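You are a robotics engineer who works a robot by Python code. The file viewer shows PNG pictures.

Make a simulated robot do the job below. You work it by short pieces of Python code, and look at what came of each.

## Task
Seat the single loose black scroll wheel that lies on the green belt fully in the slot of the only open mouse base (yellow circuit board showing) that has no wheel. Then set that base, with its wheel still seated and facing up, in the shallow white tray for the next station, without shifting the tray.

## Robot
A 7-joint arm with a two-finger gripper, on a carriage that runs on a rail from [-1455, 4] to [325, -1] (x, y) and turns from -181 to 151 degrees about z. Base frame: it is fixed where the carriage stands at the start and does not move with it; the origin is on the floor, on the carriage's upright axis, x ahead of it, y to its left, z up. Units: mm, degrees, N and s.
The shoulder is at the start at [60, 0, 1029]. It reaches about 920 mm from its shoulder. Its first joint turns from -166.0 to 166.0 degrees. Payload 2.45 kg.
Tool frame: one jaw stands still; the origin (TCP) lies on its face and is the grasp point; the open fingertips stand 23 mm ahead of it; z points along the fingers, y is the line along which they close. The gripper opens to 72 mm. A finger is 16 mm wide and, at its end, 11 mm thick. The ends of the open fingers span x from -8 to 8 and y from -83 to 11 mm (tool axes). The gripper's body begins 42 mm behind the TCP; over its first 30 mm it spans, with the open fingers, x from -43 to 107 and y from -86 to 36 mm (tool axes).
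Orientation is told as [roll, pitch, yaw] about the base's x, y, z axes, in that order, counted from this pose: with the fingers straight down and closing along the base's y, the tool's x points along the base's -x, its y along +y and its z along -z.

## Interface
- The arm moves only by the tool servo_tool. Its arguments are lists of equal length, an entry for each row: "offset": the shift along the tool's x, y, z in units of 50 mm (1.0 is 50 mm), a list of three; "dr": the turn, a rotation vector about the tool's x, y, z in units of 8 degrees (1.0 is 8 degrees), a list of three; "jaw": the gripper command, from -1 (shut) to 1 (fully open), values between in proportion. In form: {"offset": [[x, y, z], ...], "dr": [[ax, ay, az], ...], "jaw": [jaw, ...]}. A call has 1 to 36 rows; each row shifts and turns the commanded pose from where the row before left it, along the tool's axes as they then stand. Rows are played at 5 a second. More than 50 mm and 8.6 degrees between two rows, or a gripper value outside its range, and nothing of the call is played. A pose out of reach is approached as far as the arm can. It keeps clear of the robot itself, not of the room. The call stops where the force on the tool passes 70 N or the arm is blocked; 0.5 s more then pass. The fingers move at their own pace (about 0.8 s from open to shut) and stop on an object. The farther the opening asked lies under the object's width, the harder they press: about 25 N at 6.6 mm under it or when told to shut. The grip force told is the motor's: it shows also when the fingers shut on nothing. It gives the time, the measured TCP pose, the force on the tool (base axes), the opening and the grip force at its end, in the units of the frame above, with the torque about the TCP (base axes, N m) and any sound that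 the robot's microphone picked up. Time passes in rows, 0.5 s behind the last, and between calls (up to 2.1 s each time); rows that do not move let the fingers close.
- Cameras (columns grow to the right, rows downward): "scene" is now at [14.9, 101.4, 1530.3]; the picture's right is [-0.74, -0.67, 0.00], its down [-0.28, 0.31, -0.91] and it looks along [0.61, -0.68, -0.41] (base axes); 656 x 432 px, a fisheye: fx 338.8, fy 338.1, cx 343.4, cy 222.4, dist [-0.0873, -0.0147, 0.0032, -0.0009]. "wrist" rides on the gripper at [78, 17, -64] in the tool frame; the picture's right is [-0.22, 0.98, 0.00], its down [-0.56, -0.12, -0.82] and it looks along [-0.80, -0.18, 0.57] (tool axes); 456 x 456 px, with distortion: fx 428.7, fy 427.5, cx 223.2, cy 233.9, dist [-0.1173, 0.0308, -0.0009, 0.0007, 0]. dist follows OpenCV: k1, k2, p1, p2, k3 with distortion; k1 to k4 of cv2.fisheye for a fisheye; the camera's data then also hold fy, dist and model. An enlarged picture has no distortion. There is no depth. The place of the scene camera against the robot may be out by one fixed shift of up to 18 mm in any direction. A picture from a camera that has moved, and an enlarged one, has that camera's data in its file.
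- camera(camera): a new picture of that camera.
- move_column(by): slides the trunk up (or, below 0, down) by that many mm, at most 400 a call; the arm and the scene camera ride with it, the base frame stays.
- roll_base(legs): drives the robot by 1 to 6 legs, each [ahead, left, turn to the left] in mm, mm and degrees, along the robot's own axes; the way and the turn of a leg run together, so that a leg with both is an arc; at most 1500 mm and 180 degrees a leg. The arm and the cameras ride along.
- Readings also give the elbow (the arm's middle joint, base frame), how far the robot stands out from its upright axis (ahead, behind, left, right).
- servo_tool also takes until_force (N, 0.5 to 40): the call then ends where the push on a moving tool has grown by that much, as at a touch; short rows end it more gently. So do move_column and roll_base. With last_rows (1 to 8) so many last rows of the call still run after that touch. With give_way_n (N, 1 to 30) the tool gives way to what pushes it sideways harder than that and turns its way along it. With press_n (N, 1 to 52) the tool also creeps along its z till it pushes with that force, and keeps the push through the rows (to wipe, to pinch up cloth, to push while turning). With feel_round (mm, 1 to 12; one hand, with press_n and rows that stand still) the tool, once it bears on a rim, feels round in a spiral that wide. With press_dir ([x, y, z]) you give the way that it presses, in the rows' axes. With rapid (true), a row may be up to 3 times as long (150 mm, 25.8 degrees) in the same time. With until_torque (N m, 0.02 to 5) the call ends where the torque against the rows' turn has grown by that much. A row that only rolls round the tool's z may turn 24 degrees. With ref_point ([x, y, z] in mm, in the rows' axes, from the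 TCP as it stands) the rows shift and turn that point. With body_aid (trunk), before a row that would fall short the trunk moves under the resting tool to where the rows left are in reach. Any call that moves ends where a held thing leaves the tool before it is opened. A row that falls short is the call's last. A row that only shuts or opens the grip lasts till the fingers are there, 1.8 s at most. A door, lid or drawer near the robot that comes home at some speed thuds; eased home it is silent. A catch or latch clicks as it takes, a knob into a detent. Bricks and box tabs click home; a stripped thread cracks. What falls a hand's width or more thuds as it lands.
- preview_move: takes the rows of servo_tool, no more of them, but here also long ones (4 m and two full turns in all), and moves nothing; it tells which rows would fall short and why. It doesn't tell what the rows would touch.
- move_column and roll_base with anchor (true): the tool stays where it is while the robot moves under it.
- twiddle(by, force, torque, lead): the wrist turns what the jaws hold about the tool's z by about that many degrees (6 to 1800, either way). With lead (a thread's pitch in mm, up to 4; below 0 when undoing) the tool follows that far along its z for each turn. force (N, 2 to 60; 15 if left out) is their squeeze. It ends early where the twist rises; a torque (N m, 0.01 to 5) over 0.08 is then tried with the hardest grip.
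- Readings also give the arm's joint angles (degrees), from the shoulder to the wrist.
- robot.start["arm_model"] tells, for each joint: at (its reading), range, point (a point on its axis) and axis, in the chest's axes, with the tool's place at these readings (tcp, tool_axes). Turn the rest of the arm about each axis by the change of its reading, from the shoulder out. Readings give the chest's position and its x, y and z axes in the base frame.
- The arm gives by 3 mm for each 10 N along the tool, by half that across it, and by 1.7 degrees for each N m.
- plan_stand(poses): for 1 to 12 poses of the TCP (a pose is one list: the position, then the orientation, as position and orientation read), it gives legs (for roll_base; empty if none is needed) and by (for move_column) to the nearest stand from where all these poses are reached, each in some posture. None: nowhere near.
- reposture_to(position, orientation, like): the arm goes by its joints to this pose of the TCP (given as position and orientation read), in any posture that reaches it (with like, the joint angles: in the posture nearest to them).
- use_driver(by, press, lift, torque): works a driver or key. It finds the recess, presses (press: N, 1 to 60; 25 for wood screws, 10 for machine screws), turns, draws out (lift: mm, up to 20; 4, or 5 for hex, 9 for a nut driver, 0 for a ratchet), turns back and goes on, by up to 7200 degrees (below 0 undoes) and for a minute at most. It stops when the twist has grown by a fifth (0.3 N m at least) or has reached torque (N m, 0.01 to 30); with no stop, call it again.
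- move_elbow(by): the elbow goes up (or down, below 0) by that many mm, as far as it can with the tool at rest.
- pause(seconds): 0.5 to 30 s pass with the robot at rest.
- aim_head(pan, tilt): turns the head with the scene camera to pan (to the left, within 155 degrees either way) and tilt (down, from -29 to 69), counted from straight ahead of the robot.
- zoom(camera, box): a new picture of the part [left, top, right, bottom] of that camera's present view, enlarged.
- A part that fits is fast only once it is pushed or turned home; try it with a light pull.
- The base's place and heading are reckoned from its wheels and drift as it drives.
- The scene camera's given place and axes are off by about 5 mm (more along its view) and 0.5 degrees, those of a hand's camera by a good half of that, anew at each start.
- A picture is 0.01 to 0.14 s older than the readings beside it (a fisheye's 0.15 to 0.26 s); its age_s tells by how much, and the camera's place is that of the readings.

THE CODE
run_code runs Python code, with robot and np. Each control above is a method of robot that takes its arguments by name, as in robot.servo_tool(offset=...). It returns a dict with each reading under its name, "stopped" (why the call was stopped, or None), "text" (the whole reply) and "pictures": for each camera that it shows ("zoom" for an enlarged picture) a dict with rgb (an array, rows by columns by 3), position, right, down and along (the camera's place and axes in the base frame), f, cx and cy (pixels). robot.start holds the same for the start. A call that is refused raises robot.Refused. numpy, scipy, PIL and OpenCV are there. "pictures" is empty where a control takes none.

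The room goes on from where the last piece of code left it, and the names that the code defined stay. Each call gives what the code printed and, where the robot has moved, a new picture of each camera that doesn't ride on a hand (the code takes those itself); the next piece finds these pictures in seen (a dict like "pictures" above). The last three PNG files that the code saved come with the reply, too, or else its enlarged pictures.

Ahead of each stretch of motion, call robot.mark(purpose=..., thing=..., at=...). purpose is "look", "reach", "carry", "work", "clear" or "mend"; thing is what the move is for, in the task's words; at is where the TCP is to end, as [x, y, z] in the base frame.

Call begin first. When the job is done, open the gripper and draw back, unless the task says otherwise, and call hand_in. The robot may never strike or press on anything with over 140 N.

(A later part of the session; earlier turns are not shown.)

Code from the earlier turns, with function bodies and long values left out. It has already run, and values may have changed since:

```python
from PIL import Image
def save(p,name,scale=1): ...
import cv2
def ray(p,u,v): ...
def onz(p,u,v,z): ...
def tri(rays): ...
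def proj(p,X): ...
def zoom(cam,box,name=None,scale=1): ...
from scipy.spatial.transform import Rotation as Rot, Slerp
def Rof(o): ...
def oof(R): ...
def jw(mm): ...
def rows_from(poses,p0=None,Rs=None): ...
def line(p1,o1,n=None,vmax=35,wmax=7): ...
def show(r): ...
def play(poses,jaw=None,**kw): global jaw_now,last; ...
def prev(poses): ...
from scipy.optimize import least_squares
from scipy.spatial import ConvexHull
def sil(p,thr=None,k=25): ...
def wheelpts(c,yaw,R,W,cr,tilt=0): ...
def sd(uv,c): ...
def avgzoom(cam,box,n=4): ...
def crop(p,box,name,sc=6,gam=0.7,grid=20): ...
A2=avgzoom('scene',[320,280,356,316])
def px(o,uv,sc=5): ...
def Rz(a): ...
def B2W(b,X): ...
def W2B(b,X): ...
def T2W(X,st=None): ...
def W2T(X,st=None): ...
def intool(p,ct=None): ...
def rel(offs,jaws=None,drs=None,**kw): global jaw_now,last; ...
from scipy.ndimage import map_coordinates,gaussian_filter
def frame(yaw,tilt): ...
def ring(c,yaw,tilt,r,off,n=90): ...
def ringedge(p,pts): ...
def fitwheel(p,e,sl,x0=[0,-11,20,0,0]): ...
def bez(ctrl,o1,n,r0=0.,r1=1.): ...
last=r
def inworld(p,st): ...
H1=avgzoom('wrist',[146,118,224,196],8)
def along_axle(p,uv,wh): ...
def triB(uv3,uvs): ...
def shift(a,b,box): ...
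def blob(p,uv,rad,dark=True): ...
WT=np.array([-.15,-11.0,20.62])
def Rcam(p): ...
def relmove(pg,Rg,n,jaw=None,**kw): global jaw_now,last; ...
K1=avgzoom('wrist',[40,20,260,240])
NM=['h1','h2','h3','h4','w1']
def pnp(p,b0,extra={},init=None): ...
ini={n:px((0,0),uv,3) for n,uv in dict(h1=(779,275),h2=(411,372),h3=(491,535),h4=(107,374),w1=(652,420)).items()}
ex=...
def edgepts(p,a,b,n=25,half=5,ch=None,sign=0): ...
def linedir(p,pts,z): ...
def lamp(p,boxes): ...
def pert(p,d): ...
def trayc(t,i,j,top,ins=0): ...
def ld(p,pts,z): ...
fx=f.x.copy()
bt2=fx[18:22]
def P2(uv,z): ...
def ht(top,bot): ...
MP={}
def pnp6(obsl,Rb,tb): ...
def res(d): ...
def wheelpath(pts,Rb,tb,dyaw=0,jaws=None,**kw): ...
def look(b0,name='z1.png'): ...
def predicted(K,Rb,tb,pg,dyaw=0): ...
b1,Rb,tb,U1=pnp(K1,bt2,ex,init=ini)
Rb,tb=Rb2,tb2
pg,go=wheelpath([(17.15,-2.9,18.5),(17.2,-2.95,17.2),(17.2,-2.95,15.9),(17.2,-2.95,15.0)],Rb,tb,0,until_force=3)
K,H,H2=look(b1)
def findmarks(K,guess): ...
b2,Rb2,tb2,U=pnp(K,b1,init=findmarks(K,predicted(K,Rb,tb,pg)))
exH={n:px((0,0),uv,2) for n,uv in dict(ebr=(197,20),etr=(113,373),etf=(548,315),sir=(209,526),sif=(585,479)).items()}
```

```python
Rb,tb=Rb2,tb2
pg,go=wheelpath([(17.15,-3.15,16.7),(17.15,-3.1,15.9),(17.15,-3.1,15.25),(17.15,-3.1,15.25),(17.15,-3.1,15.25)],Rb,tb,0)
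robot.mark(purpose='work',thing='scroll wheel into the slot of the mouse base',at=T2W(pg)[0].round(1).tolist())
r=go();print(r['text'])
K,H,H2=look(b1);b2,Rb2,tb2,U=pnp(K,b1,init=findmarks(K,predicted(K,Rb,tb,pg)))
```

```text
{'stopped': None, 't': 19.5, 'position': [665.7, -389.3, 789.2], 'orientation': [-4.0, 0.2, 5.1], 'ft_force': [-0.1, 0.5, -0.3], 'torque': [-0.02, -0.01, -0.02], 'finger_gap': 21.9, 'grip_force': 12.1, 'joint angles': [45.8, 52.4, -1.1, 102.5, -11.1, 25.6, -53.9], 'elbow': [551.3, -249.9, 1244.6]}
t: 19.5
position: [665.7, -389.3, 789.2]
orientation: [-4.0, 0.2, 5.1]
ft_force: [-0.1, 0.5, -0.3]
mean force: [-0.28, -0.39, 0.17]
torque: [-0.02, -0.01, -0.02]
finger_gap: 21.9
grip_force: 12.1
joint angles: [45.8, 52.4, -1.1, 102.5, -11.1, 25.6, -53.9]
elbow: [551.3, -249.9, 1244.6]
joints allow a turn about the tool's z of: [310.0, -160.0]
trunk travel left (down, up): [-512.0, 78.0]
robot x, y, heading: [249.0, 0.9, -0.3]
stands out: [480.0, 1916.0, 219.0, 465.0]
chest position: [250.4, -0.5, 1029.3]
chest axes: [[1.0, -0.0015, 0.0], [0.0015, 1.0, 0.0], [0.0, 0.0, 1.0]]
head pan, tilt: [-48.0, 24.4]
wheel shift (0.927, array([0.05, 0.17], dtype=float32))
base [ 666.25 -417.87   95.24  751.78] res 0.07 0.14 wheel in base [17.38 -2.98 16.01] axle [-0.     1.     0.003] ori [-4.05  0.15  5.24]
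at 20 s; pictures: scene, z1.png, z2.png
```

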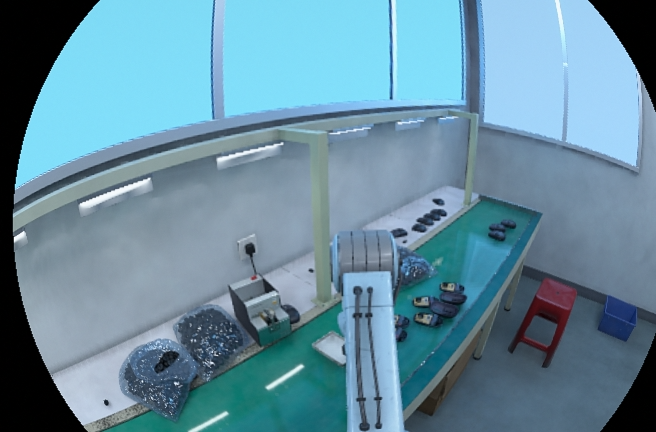

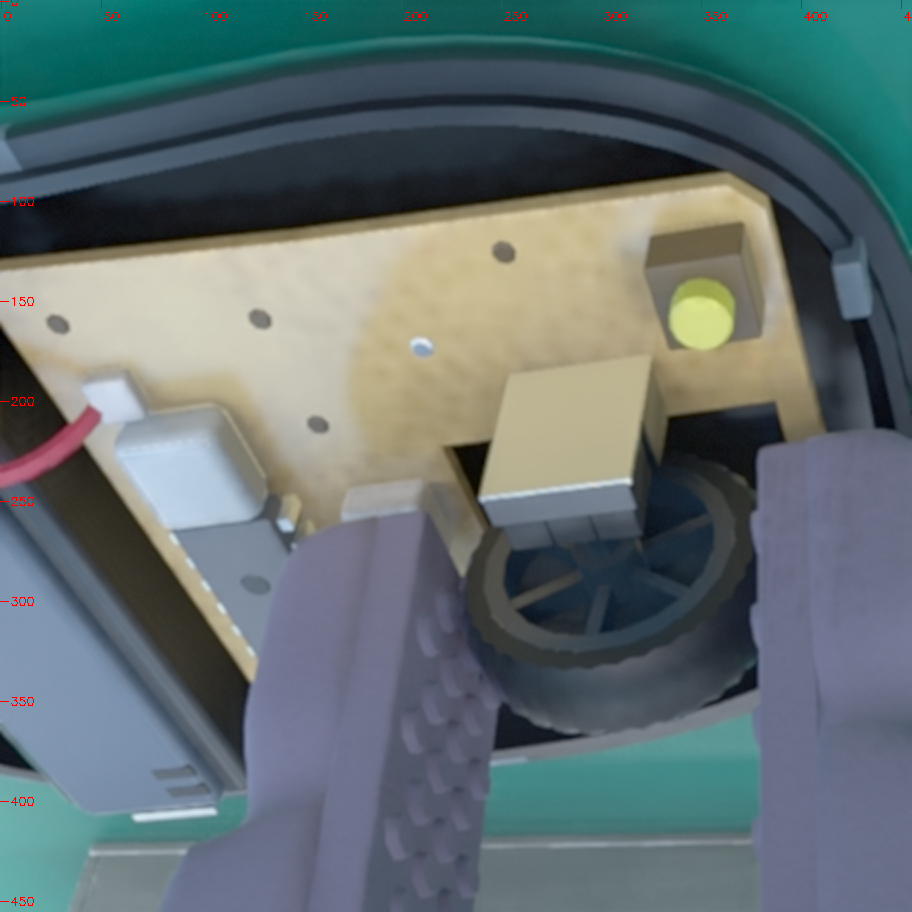

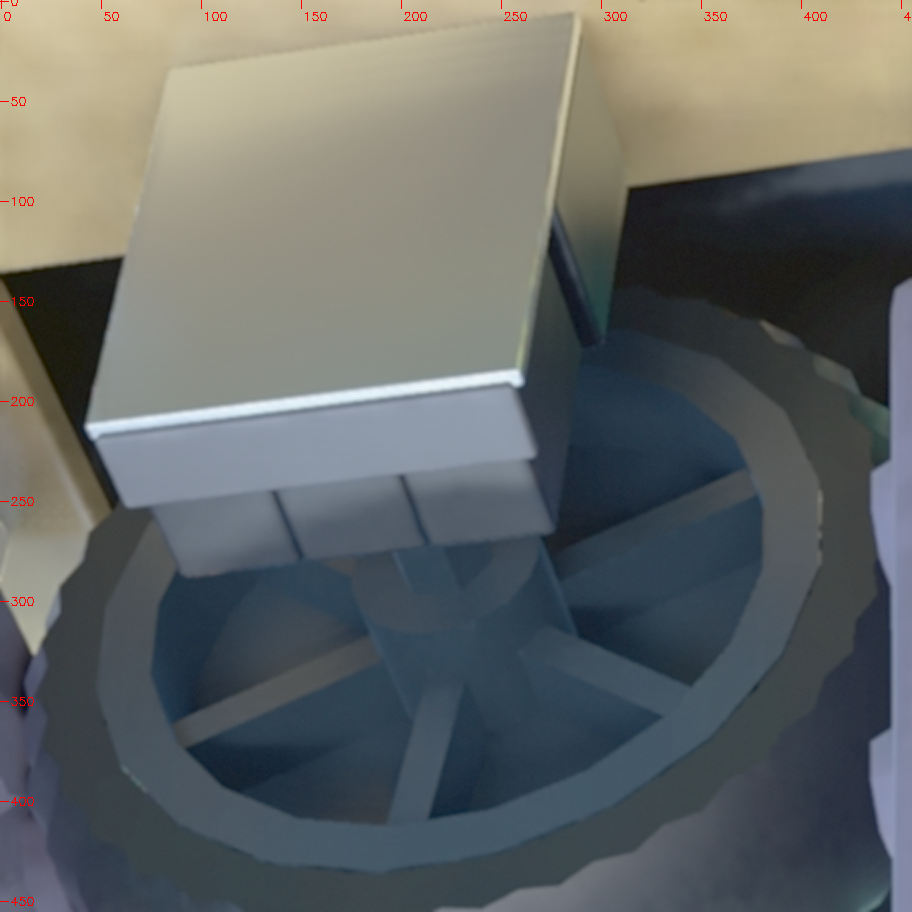

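```python
Rb,tb=Rb2,tb2
pg,go=wheelpath([(17.25,-2.9,15.3),(17.2,-2.7,14.8),(17.2,-2.7,14.8),(17.2,-2.7,14.8)],Rb,tb,0)
robot.mark(purpose='work',thing='scroll wheel into the slot of the mouse base',at=T2W(pg)[0].round(1).tolist())
r=go();print(r.get('mean force'),[l for l in r['text'].splitlines() if 'sound' in l or 'hear' in l])
K,H,H2=look(b1);b2,Rb2,tb2,U=pnp(K,b1,init=findmarks(K,predicted(K,Rb,tb,pg)))
```

```text
{'stopped': None, 't': 20.4, 'position': [666.1, -388.9, 788.0], 'orientation': [-4.0, 0.1, 5.2], 'ft_force': [-0.3, 0.4, 2.5], 'torque': [0.0, -0.03, 0.0], 'finger_gap': 21.9, 'grip_force': 13.0, 'joint angles': [45.9, 52.5, -1.1, 102.5, -11.1, 25.3, -53.9], 'elbow': [550.4, -249.3, 1245.9]}
[1.06, 0.29, 2.1] []
wheel shift (0.913, array([0.04, 0.21], dtype=float32))
base [ 665.02 -417.61   95.18  751.92] res 0.1 0.15 wheel in base [16.76 -2.73 14.87] axle [-0.001  1.     0.003] ori [-4.02  0.14  5.22]
at 20 s; pictures: scene, z1.png, z2.png
```

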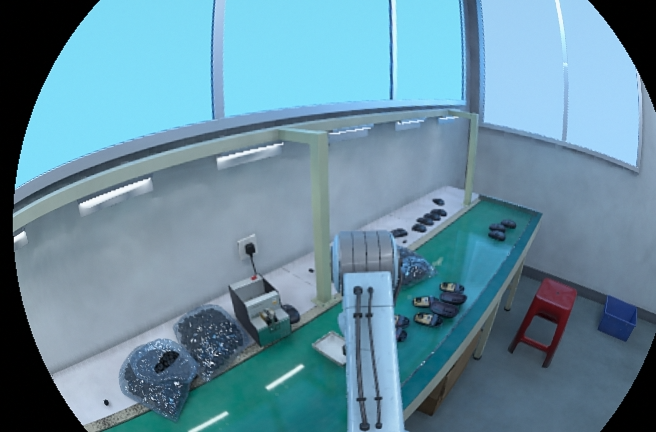

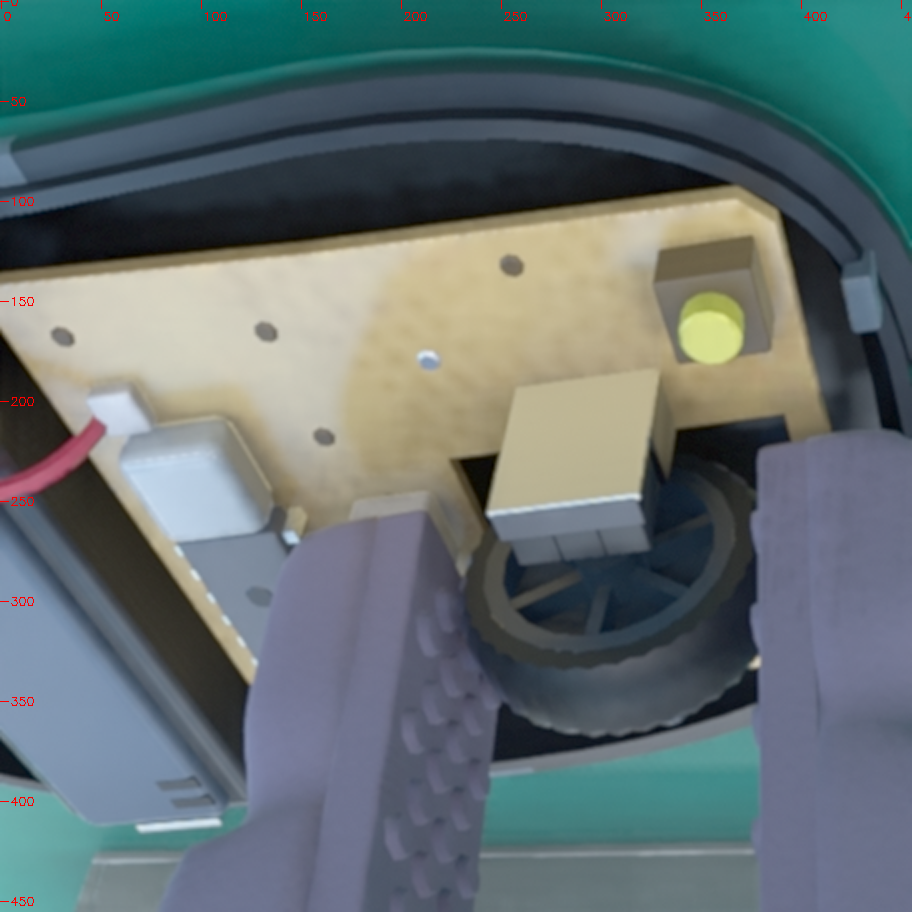

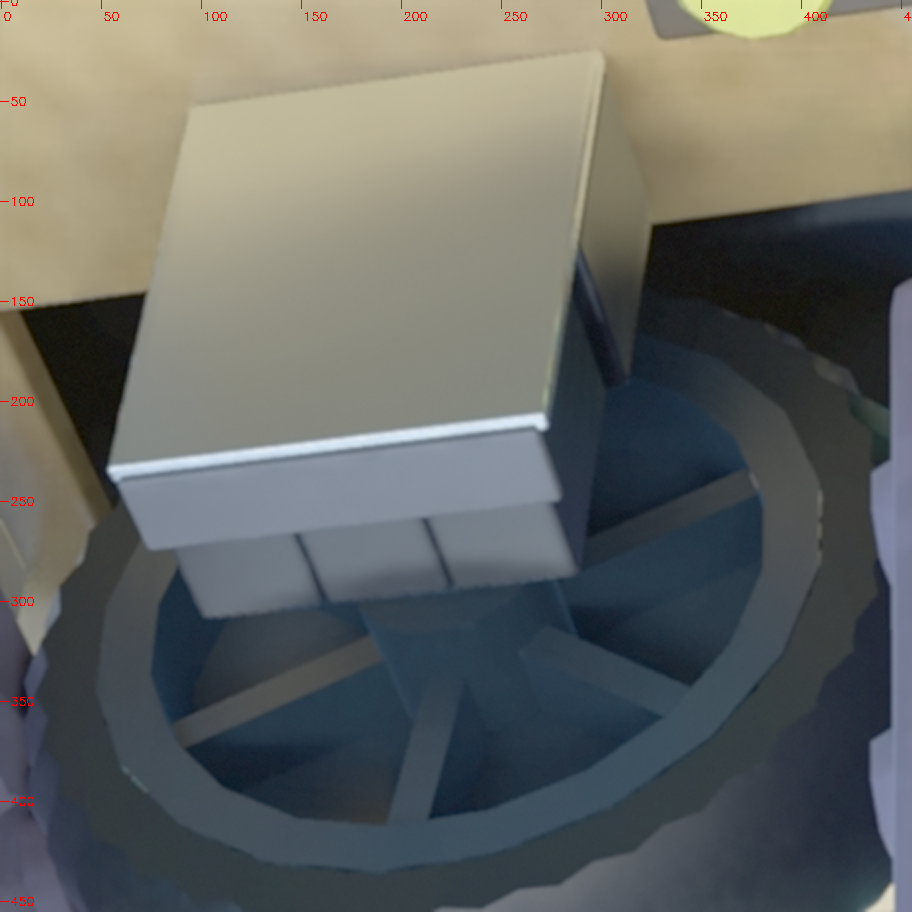

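```python
Rb,tb=Rb2,tb2;Kprev=K
pg,go=wheelpath([(17.2,-2.5,15.05),(17.2,-1.8,15.05),(17.2,-.9,15.05),(17.2,0,15.05),(17.2,.7,15.05),(17.2,.7,15.05),(17.2,.7,15.05)],Rb,tb,0)
robot.mark(purpose='work',thing='scroll wheel into the encoder socket of the mouse base',at=T2W(pg)[0].round(1).tolist())
r=go();print(r['text'])
K,H,H2=look(b1);b2,Rb2,tb2,U=pnp(K,b1,init=findmarks(K,predicted(K,Rb,tb,pg)))
```

```text
{'stopped': None, 't': 21.9, 'position': [662.6, -390.3, 787.5], 'orientation': [-3.9, 0.2, 5.2], 'ft_force': [0.8, 0.7, 0.4], 'torque': [0.02, -0.01, -0.01], 'finger_gap': 21.9, 'grip_force': 12.5, 'joint angles': [46.1, 52.4, -1.1, 102.8, -11.1, 25.2, -54.0], 'elbow': [548.5, -250.3, 1246.2]}
t: 21.9
position: [662.6, -390.3, 787.5]
orientation: [-3.9, 0.2, 5.2]
ft_force: [0.8, 0.7, 0.4]
mean force: [0.52, 0.4, 0.46]
torque: [0.02, -0.01, -0.01]
finger_gap: 21.9
grip_force: 12.5
joint angles: [46.1, 52.4, -1.1, 102.8, -11.1, 25.2, -54.0]
elbow: [548.5, -250.3, 1246.2]
joints allow a turn about the tool's z of: [310.0, -160.0]
trunk travel left (down, up): [-512.0, 78.0]
robot x, y, heading: [249.0, 0.9, -0.3]
stands out: [477.0, 1916.0, 219.0, 465.0]
chest position: [250.4, -0.4, 1029.3]
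chest axes: [[1.0, -0.0015, 0.0], [0.0015, 1.0, 0.0], [0.0, 0.0, 1.0]]
head pan, tilt: [-48.0, 24.4]
wheel shift (0.918, array([0.13, 0.22], dtype=float32))
base [ 664.8  -417.43   95.96  752.64] res 0.07 0.12 wheel in base [17.05 -1.48 14.98] axle [0.012 1.    0.003] ori [-3.99  0.18  5.29]
at 22 s; pictures: scene, z1.png, z2.png
```

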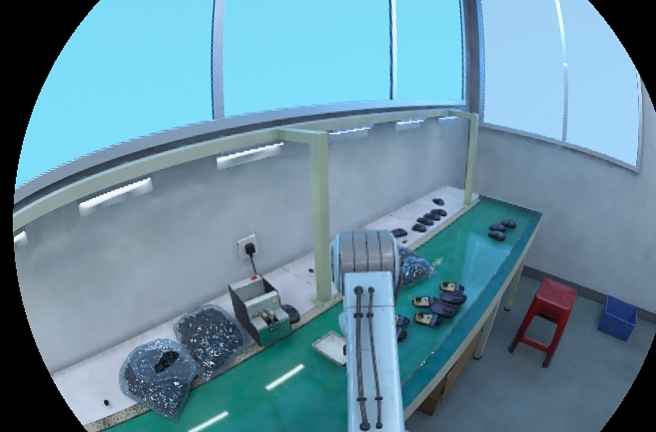

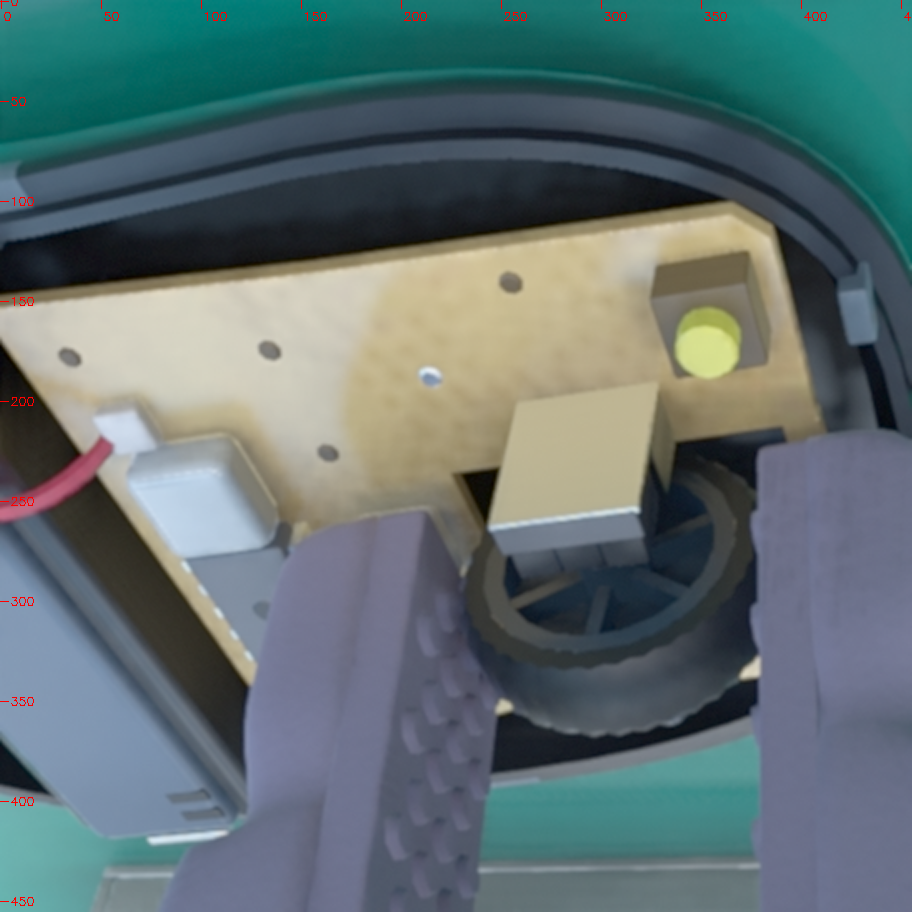

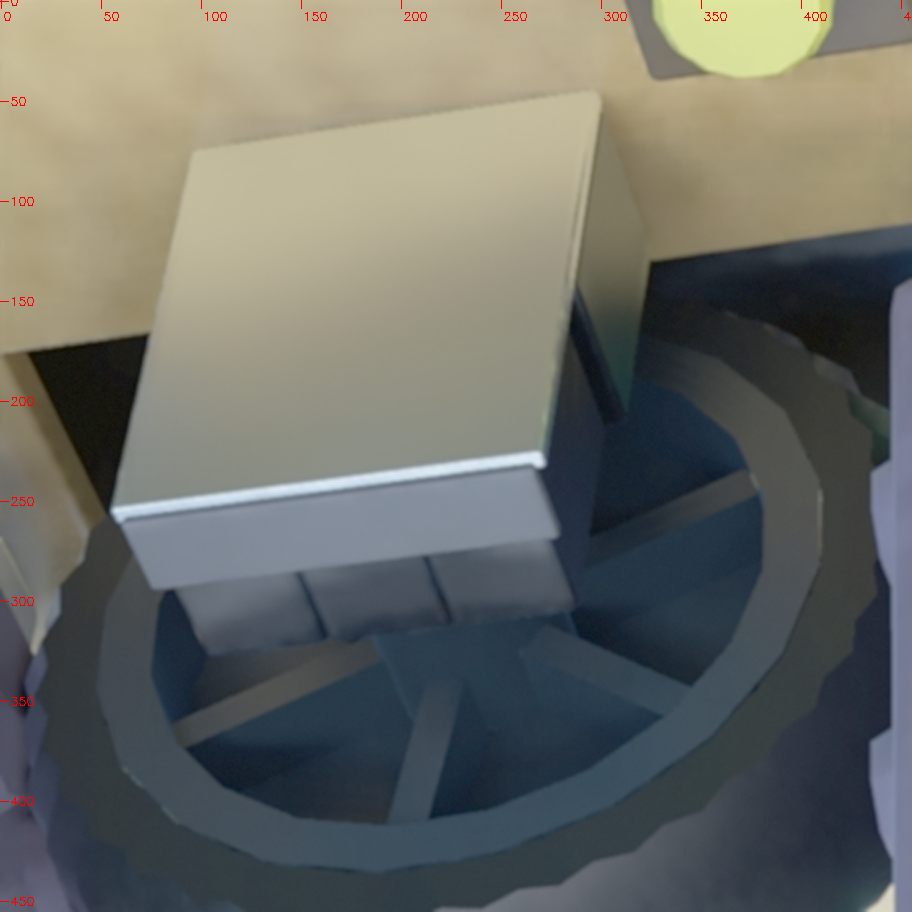

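```python
dS=fx[:6];bo=fx[22:34].reshape(4,3);A2c=pert(A2,dS)
im=A2['rgb'].astype(float)
outl=[]
for i in range(4):
    bb=np.r_[bo[i],bt2[3]]
    uv=proj(A2c,B2W(bb,wheelpts([17.2,0,14.95],90,11.5,6.6,.85)));h=ConvexHull(uv);P=uv[h.vertices];c=P.mean(0);pts=[]
    for q in P[::3]:
        n=(q-c)/np.linalg.norm(q-c);s_=np.arange(-3,3.01,.1);L=q+np.outer(s_,n)
        v=map_coordinates(im[...,1],[L[:,1],L[:,0]],order=3)
        if v[-1]-v[0]>45 and abs(v[-1]-v[-8])<12 and abs(v[0]-v[7])<10:
            pts.append(L[np.argmax(v>(v[:8].mean()+v[-8:].mean())/2)])
    pts=np.array(pts)
    g=least_squares(lambda x:sd(proj(A2c,B2W(bb,wheelpts([x[0],x[1],14.95],90,11.5,6.6,.85))),pts),[17,0],loss='soft_l1',f_scale=.3);print(i,len(pts),g.x.round(2),np.abs(g.fun).mean().round(2))
    outl.append((bb,pts))
sc=12;tiles=[]
for bb,pts in outl:
    c=proj(A2c,B2W(bb,[17.2,3,14]))[0].round().astype(int);o=c-28
    a=cv2.resize((255*(im[o[1]:o[1]+56,o[0]:o[0]+56]/255)**.6).astype(np.uint8),None,fx=sc,fy=sc,interpolation=cv2.INTER_CUBIC)
    for y,col in ((0,(255,0,0)),(-1.5,(255,255,0))):
        for q in proj(A2c,B2W(bb,ring([17.2,y,14.95],90,0,10.65,3.25,40))): cv2.circle(a,tuple(((q-o+.5)*sc).astype(int).tolist()),1,col,-1)
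    for q in proj(A2c,B2W(bb,[MP[n] for n in ('etr','etf','sir','sif','ebr','ebf','srL','srR')])): cv2.circle(a,tuple(((q-o+.5)*sc).astype(int).tolist()),2,(0,255,0),-1)
    tiles.append(a)
Image.fromarray(np.vstack([np.hstack(tiles[:2]),np.hstack(tiles[2:])])).save('z1.png')
exH={n:px((0,0),uv,2) for n,uv in dict(ebr=(193,150),ebf=(599,90),etr=(111,509),etf=(543,451),sir=(206,656),sif=(577,608)).items()}
R6,t6=pnp6([(K,U,3),(H,exH,.5)],Rb2,tb2)
H=avgzoom('wrist',[146,100,224,178],10);crop(H,[200,20,380,330],'z2.png',4,gam=.45,grid=20)
```

```text
0 10 [17.4   0.15] 0.1
1 19 [17.45 -0.11] 0.23
2 19 [17.37 -0.03] 0.15
3 19 [17.22 -0.12] 0.22
6dof [-0.04 -0.06  0.09  0.07  0.03 -0.05] 0.42 wheel in base [17.1  -1.41 15.08] [0.011 1.    0.002]
at 22 s; pictures: z1.png, z2.png
```

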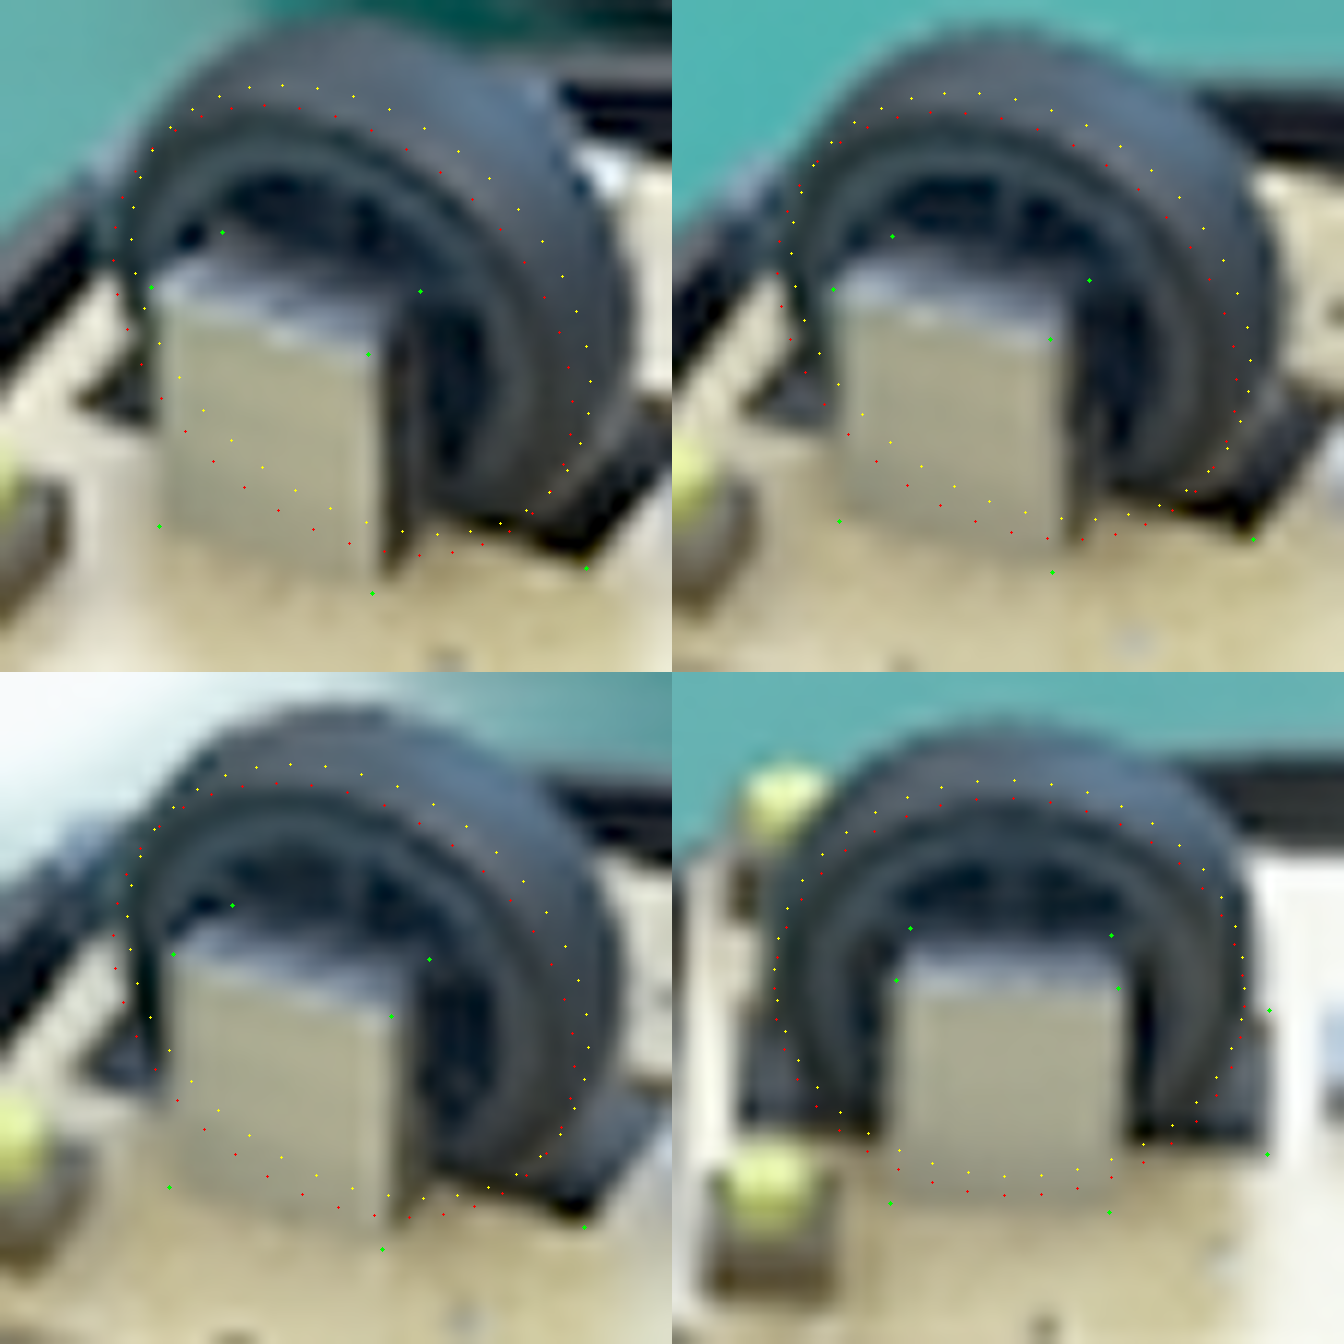

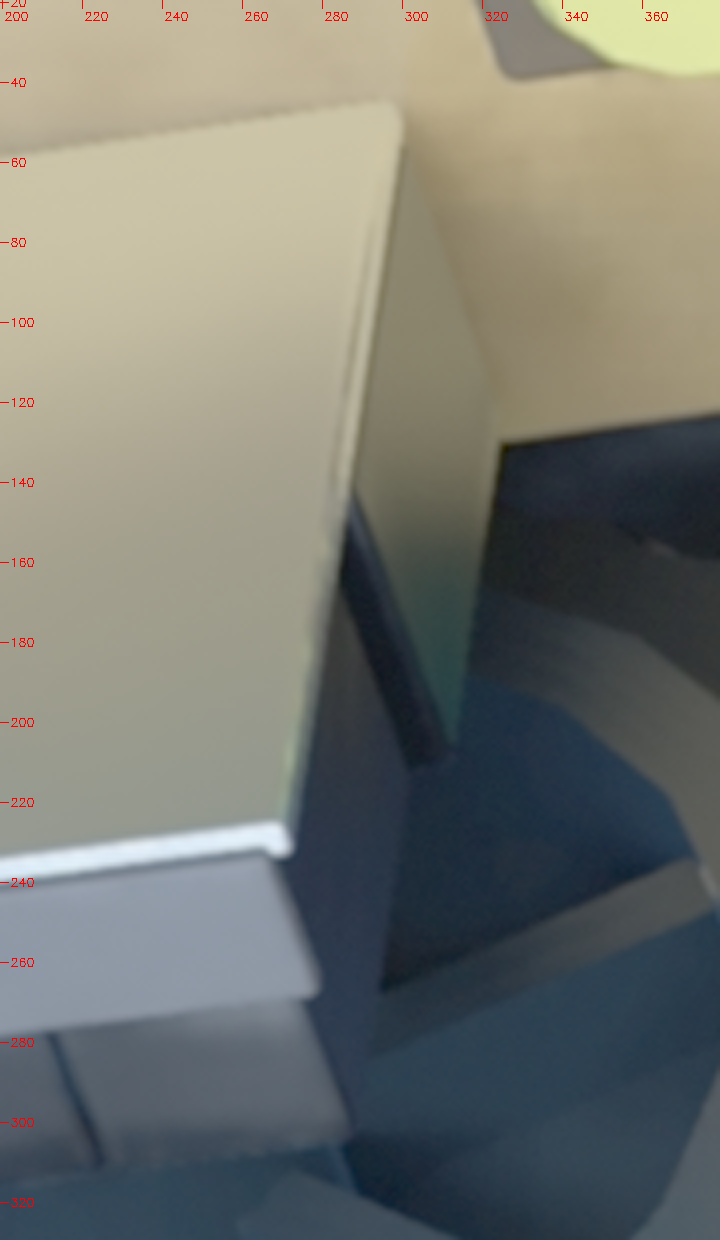

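```python
Rb,tb=Rb2,tb2
pg,go=wheelpath([(17.15,-1.1,15.15),(17.2,-.5,15.2),(17.2,.1,15.25),(17.2,.7,15.3),(17.2,1.2,15.3),(17.2,1.2,15.3),(17.2,1.2,15.3)],Rb,tb,0.9)
robot.mark(purpose='work',thing='scroll wheel into the encoder socket of the mouse base',at=T2W(pg)[0].round(1).tolist())
r=go();print(r['text'])
K,H,H2=look(b1);b2,Rb2,tb2,U=pnp(K,b1,init=findmarks(K,predicted(K,Rb,tb,pg,.9)))
```

```text
{'stopped': None, 't': 23.4, 'position': [659.5, -389.8, 787.6], 'orientation': [-4.0, 0.1, 5.5], 'ft_force': [0.7, 0.8, 0.0], 'torque': [0.01, -0.01, -0.01], 'finger_gap': 21.9, 'grip_force': 12.6, 'joint angles': [46.5, 52.2, -0.9, 103.4, -11.3, 24.8, -54.4], 'elbow': [545.9, -252.8, 1250.4]}
t: 23.4
position: [659.5, -389.8, 787.6]
orientation: [-4.0, 0.1, 5.5]
ft_force: [0.7, 0.8, 0.0]
mean force: [-0.05, 0.42, 0.47]
torque: [0.01, -0.01, -0.01]
finger_gap: 21.9
grip_force: 12.6
joint angles: [46.5, 52.2, -0.9, 103.4, -11.3, 24.8, -54.4]
elbow: [545.9, -252.8, 1250.4]
joints allow a turn about the tool's z of: [310.0, -160.0]
trunk travel left (down, up): [-512.0, 78.0]
robot x, y, heading: [249.0, 0.9, -0.3]
stands out: [474.0, 1916.0, 219.0, 465.0]
chest position: [250.3, -0.4, 1029.3]
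chest axes: [[1.0, -0.0016, 0.0], [0.0016, 1.0, 0.0], [0.0, 0.0, 1.0]]
head pan, tilt: [-48.0, 24.4]
wheel shift (0.913, array([0.02, 0.26], dtype=float32))
base [ 660.95 -417.28   97.26  753.05] res 0.07 0.26 wheel in base [16.96 -1.31 15.04] axle [0.027 1.    0.003] ori [-3.95  0.18  5.71]
at 23 s; pictures: scene, z1.png, z2.png
```

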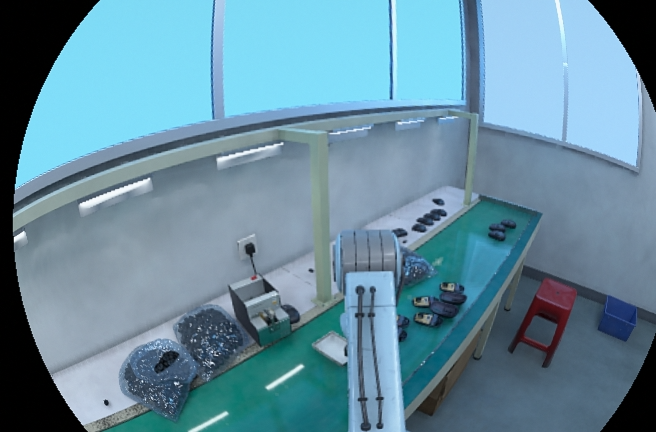

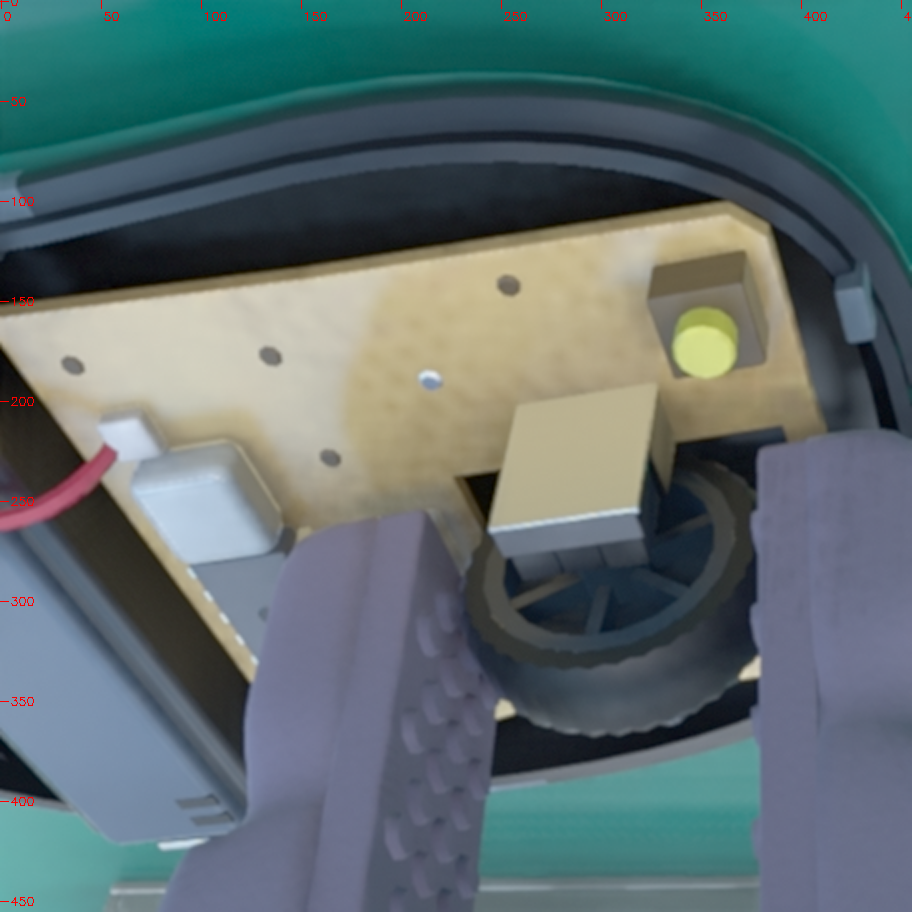

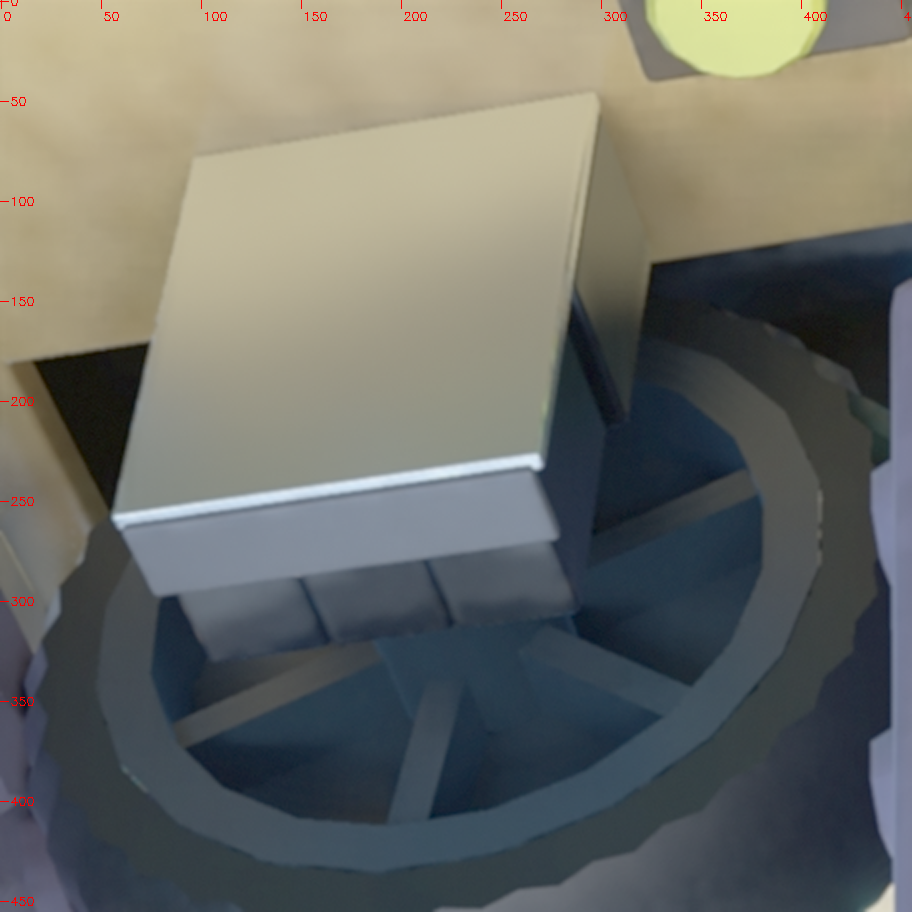

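```python
def wheelpath2(pts,Rb,tb,jaws=None,**kw):
    poses=[]
    for X in pts:
        Q=Rot.from_rotvec(Rb[:,2]*X[3],degrees=True).as_matrix()
        poses.append((Rb@np.array(X[:3],float)+tb-Q@WT,Q))
    off,dr=rows_from(poses,np.zeros(3),np.eye(3))
    return poses[-1][0],(lambda: rel(np.array(off)*50,jaws,np.array(dr)*8,**kw))
Rb,tb=Rb2,tb2
pg,go=wheelpath2([(17.1,-1.3,15.2,1.0),(17.2,-1.0,15.35,1.8),(17.2,-.4,15.5,2.1),(17.2,.2,15.6,2.3),(17.2,.8,15.7,2.5),(17.2,1.4,15.8,2.6),(17.2,1.8,15.85,2.7),(17.2,1.8,15.85,2.7),(17.2,1.8,15.85,2.7)],Rb,tb)
robot.mark(purpose='work',thing='scroll wheel into the encoder socket of the mouse base',at=T2W(pg)[0].round(1).tolist())
r=go();print(r['text'])
K,H,H2=look(b1);b2,Rb2,tb2,U=pnp(K,b1,init=findmarks(K,predicted(K,Rb,tb,pg,1.5)))
```

```text
{'stopped': None, 't': 25.3, 'position': [656.2, -390.3, 788.8], 'orientation': [-4.0, 0.3, 8.4], 'ft_force': [-0.6, -0.1, 0.3], 'torque': [0.01, 0.03, 0.01], 'finger_gap': 21.9, 'grip_force': 12.8, 'joint angles': [47.3, 52.0, -0.2, 103.9, -12.4, 24.3, -56.3], 'elbow': [540.9, -253.2, 1252.4]}
t: 25.3
position: [656.2, -390.3, 788.8]
orientation: [-4.0, 0.3, 8.4]
ft_force: [-0.6, -0.1, 0.3]
mean force: [0.14, -0.34, 0.39]
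torque: [0.01, 0.03, 0.01]
finger_gap: 21.9
grip_force: 12.8
joint angles: [47.3, 52.0, -0.2, 103.9, -12.4, 24.3, -56.3]
elbow: [540.9, -253.2, 1252.4]
joints allow a turn about the tool's z of: [310.0, -150.0]
trunk travel left (down, up): [-512.0, 78.0]
robot x, y, heading: [249.0, 0.9, -0.3]
stands out: [470.0, 1916.0, 219.0, 466.0]
chest position: [250.4, -0.4, 1029.3]
chest axes: [[1.0, -0.0015, 0.0], [0.0015, 1.0, 0.0], [0.0, 0.0, 1.0]]
head pan, tilt: [-48.0, 24.4]
wheel shift (0.922, array([0.1 , 0.19], dtype=float32))
base [ 659.87 -418.88   99.79  752.85] res 0.09 0.18 wheel in base [17.24 -1.76 15.45] axle [0.023 1.    0.003] ori [-3.98  0.18  8.46]
at 25 s; pictures: scene, z1.png, z2.png
```

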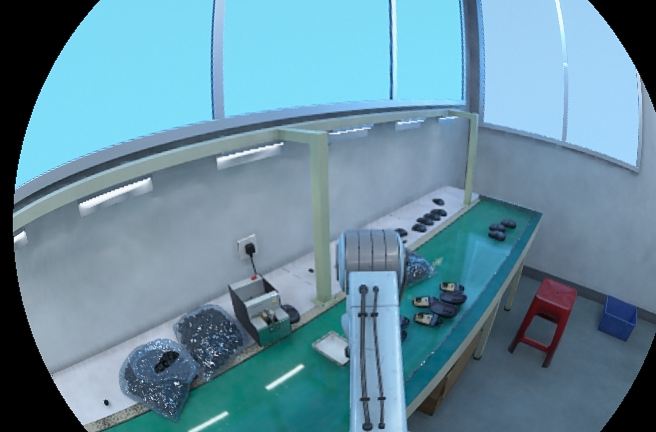

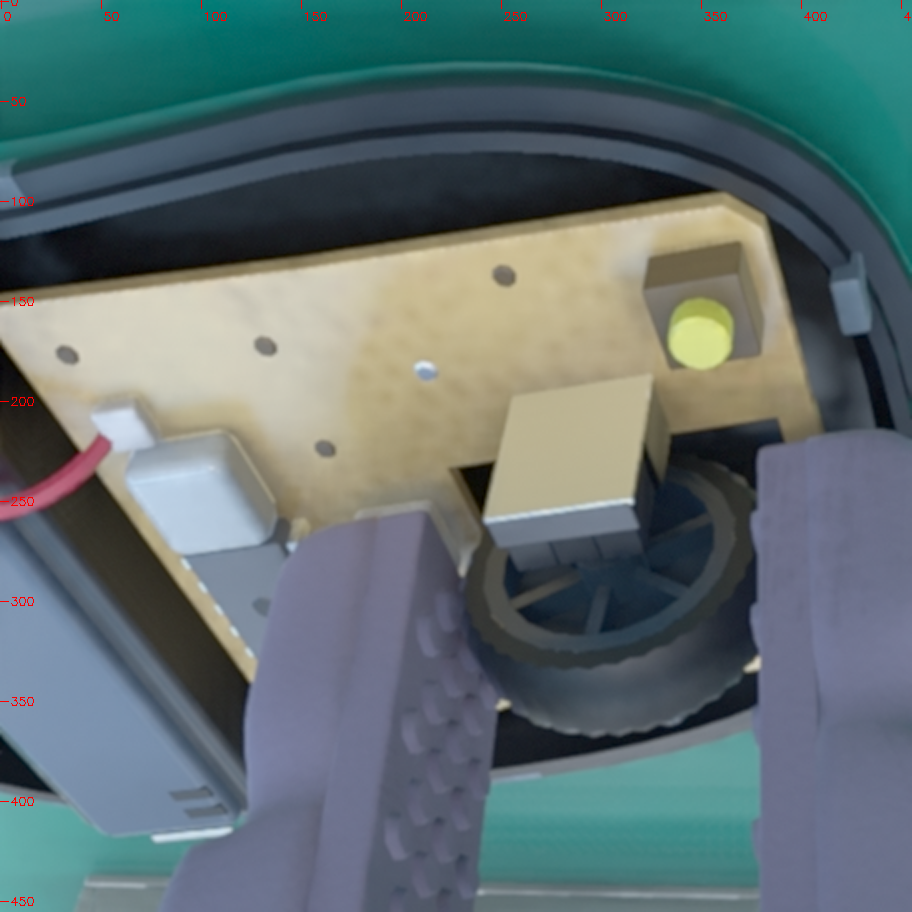

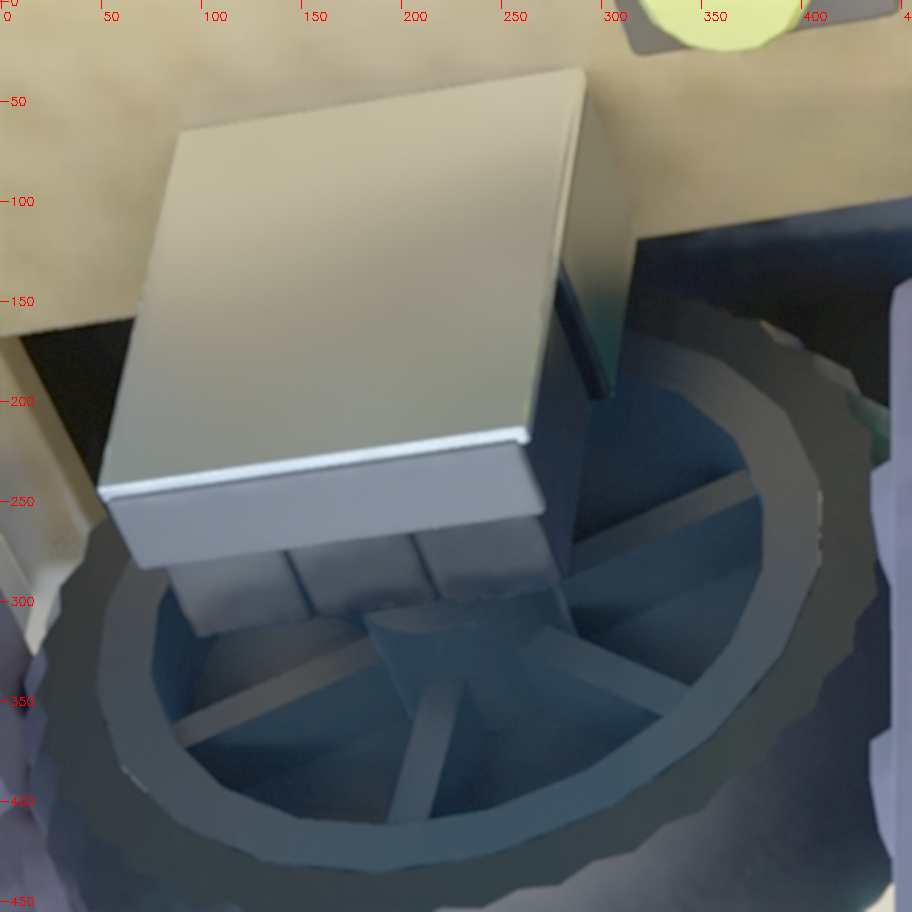

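```python
def wheelpath3(pts,Rb,tb,jaws=None,**kw):
    poses=[]
    for X in pts:
        Q=Rot.from_rotvec(Rb[:,2]*X[3]+Rb[:,0]*X[4],degrees=True).as_matrix()
        poses.append((Rb@np.array(X[:3],float)+tb-Q@WT,Q))
    off,dr=rows_from(poses,np.zeros(3),np.eye(3))
    return poses[-1][0],(lambda: rel(np.array(off)*50,jaws,np.array(dr)*8,**kw))
Rb,tb=Rb2,tb2;K7=K
pg,go=wheelpath3([(17.2,-1.7,15.05,.8,-.7),(17.2,-1.4,14.65,1.4,-1.3),(17.2,-.7,14.6,1.5,-1.3),(17.2,0,14.6,1.5,-1.3),(17.2,.6,14.6,1.6,-1.3),(17.2,1.0,14.6,1.7,-1.3)],Rb,tb)
robot.mark(purpose='work',thing='scroll wheel into the encoder socket of the mouse base',at=T2W(pg)[0].round(1).tolist())
r=go();print(r['text'])
K,H,H2=look(b1);b2,Rb2,tb2,U=pnp(K,b1,init=findmarks(K,predicted(K,Rb,tb,pg,1.5)))
```

```text
{'stopped': None, 't': 26.7, 'position': [653.1, -388.6, 787.3], 'orientation': [-4.1, -1.1, 10.2], 'ft_force': [0.1, 0.6, 0.5], 'torque': [-0.01, 0.0, -0.01], 'finger_gap': 21.9, 'grip_force': 13.0, 'joint angles': [49.4, 51.7, 1.6, 104.9, -12.6, 22.5, -58.0], 'elbow': [534.6, -260.2, 1252.4]}
t: 26.7
position: [653.1, -388.6, 787.3]
orientation: [-4.1, -1.1, 10.2]
ft_force: [0.1, 0.6, 0.5]
torque: [-0.01, 0.0, -0.01]
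finger_gap: 21.9
grip_force: 13.0
joint angles: [49.4, 51.7, 1.6, 104.9, -12.6, 22.5, -58.0]
elbow: [534.6, -260.2, 1252.4]
joints allow a turn about the tool's z of: [310.0, -150.0]
trunk travel left (down, up): [-512.0, 78.0]
robot x, y, heading: [249.0, 0.9, -0.3]
stands out: [461.0, 1916.0, 219.0, 467.0]
chest position: [250.4, -0.4, 1029.3]
chest axes: [[1.0, -0.0015, 0.0], [0.0015, 1.0, 0.0], [0.0, 0.0, 1.0]]
head pan, tilt: [-48.0, 24.4]
wheel shift (0.907, array([0.2 , 0.19], dtype=float32))
base [ 656.57 -418.23  101.9   752.2 ] res 0.08 0.13 wheel in base [16.8  -1.66 14.94] axle [ 0.028  0.999 -0.02 ] ori [-4.02 -1.14 10.32]
at 27 s; pictures: scene, z1.png, z2.png
```

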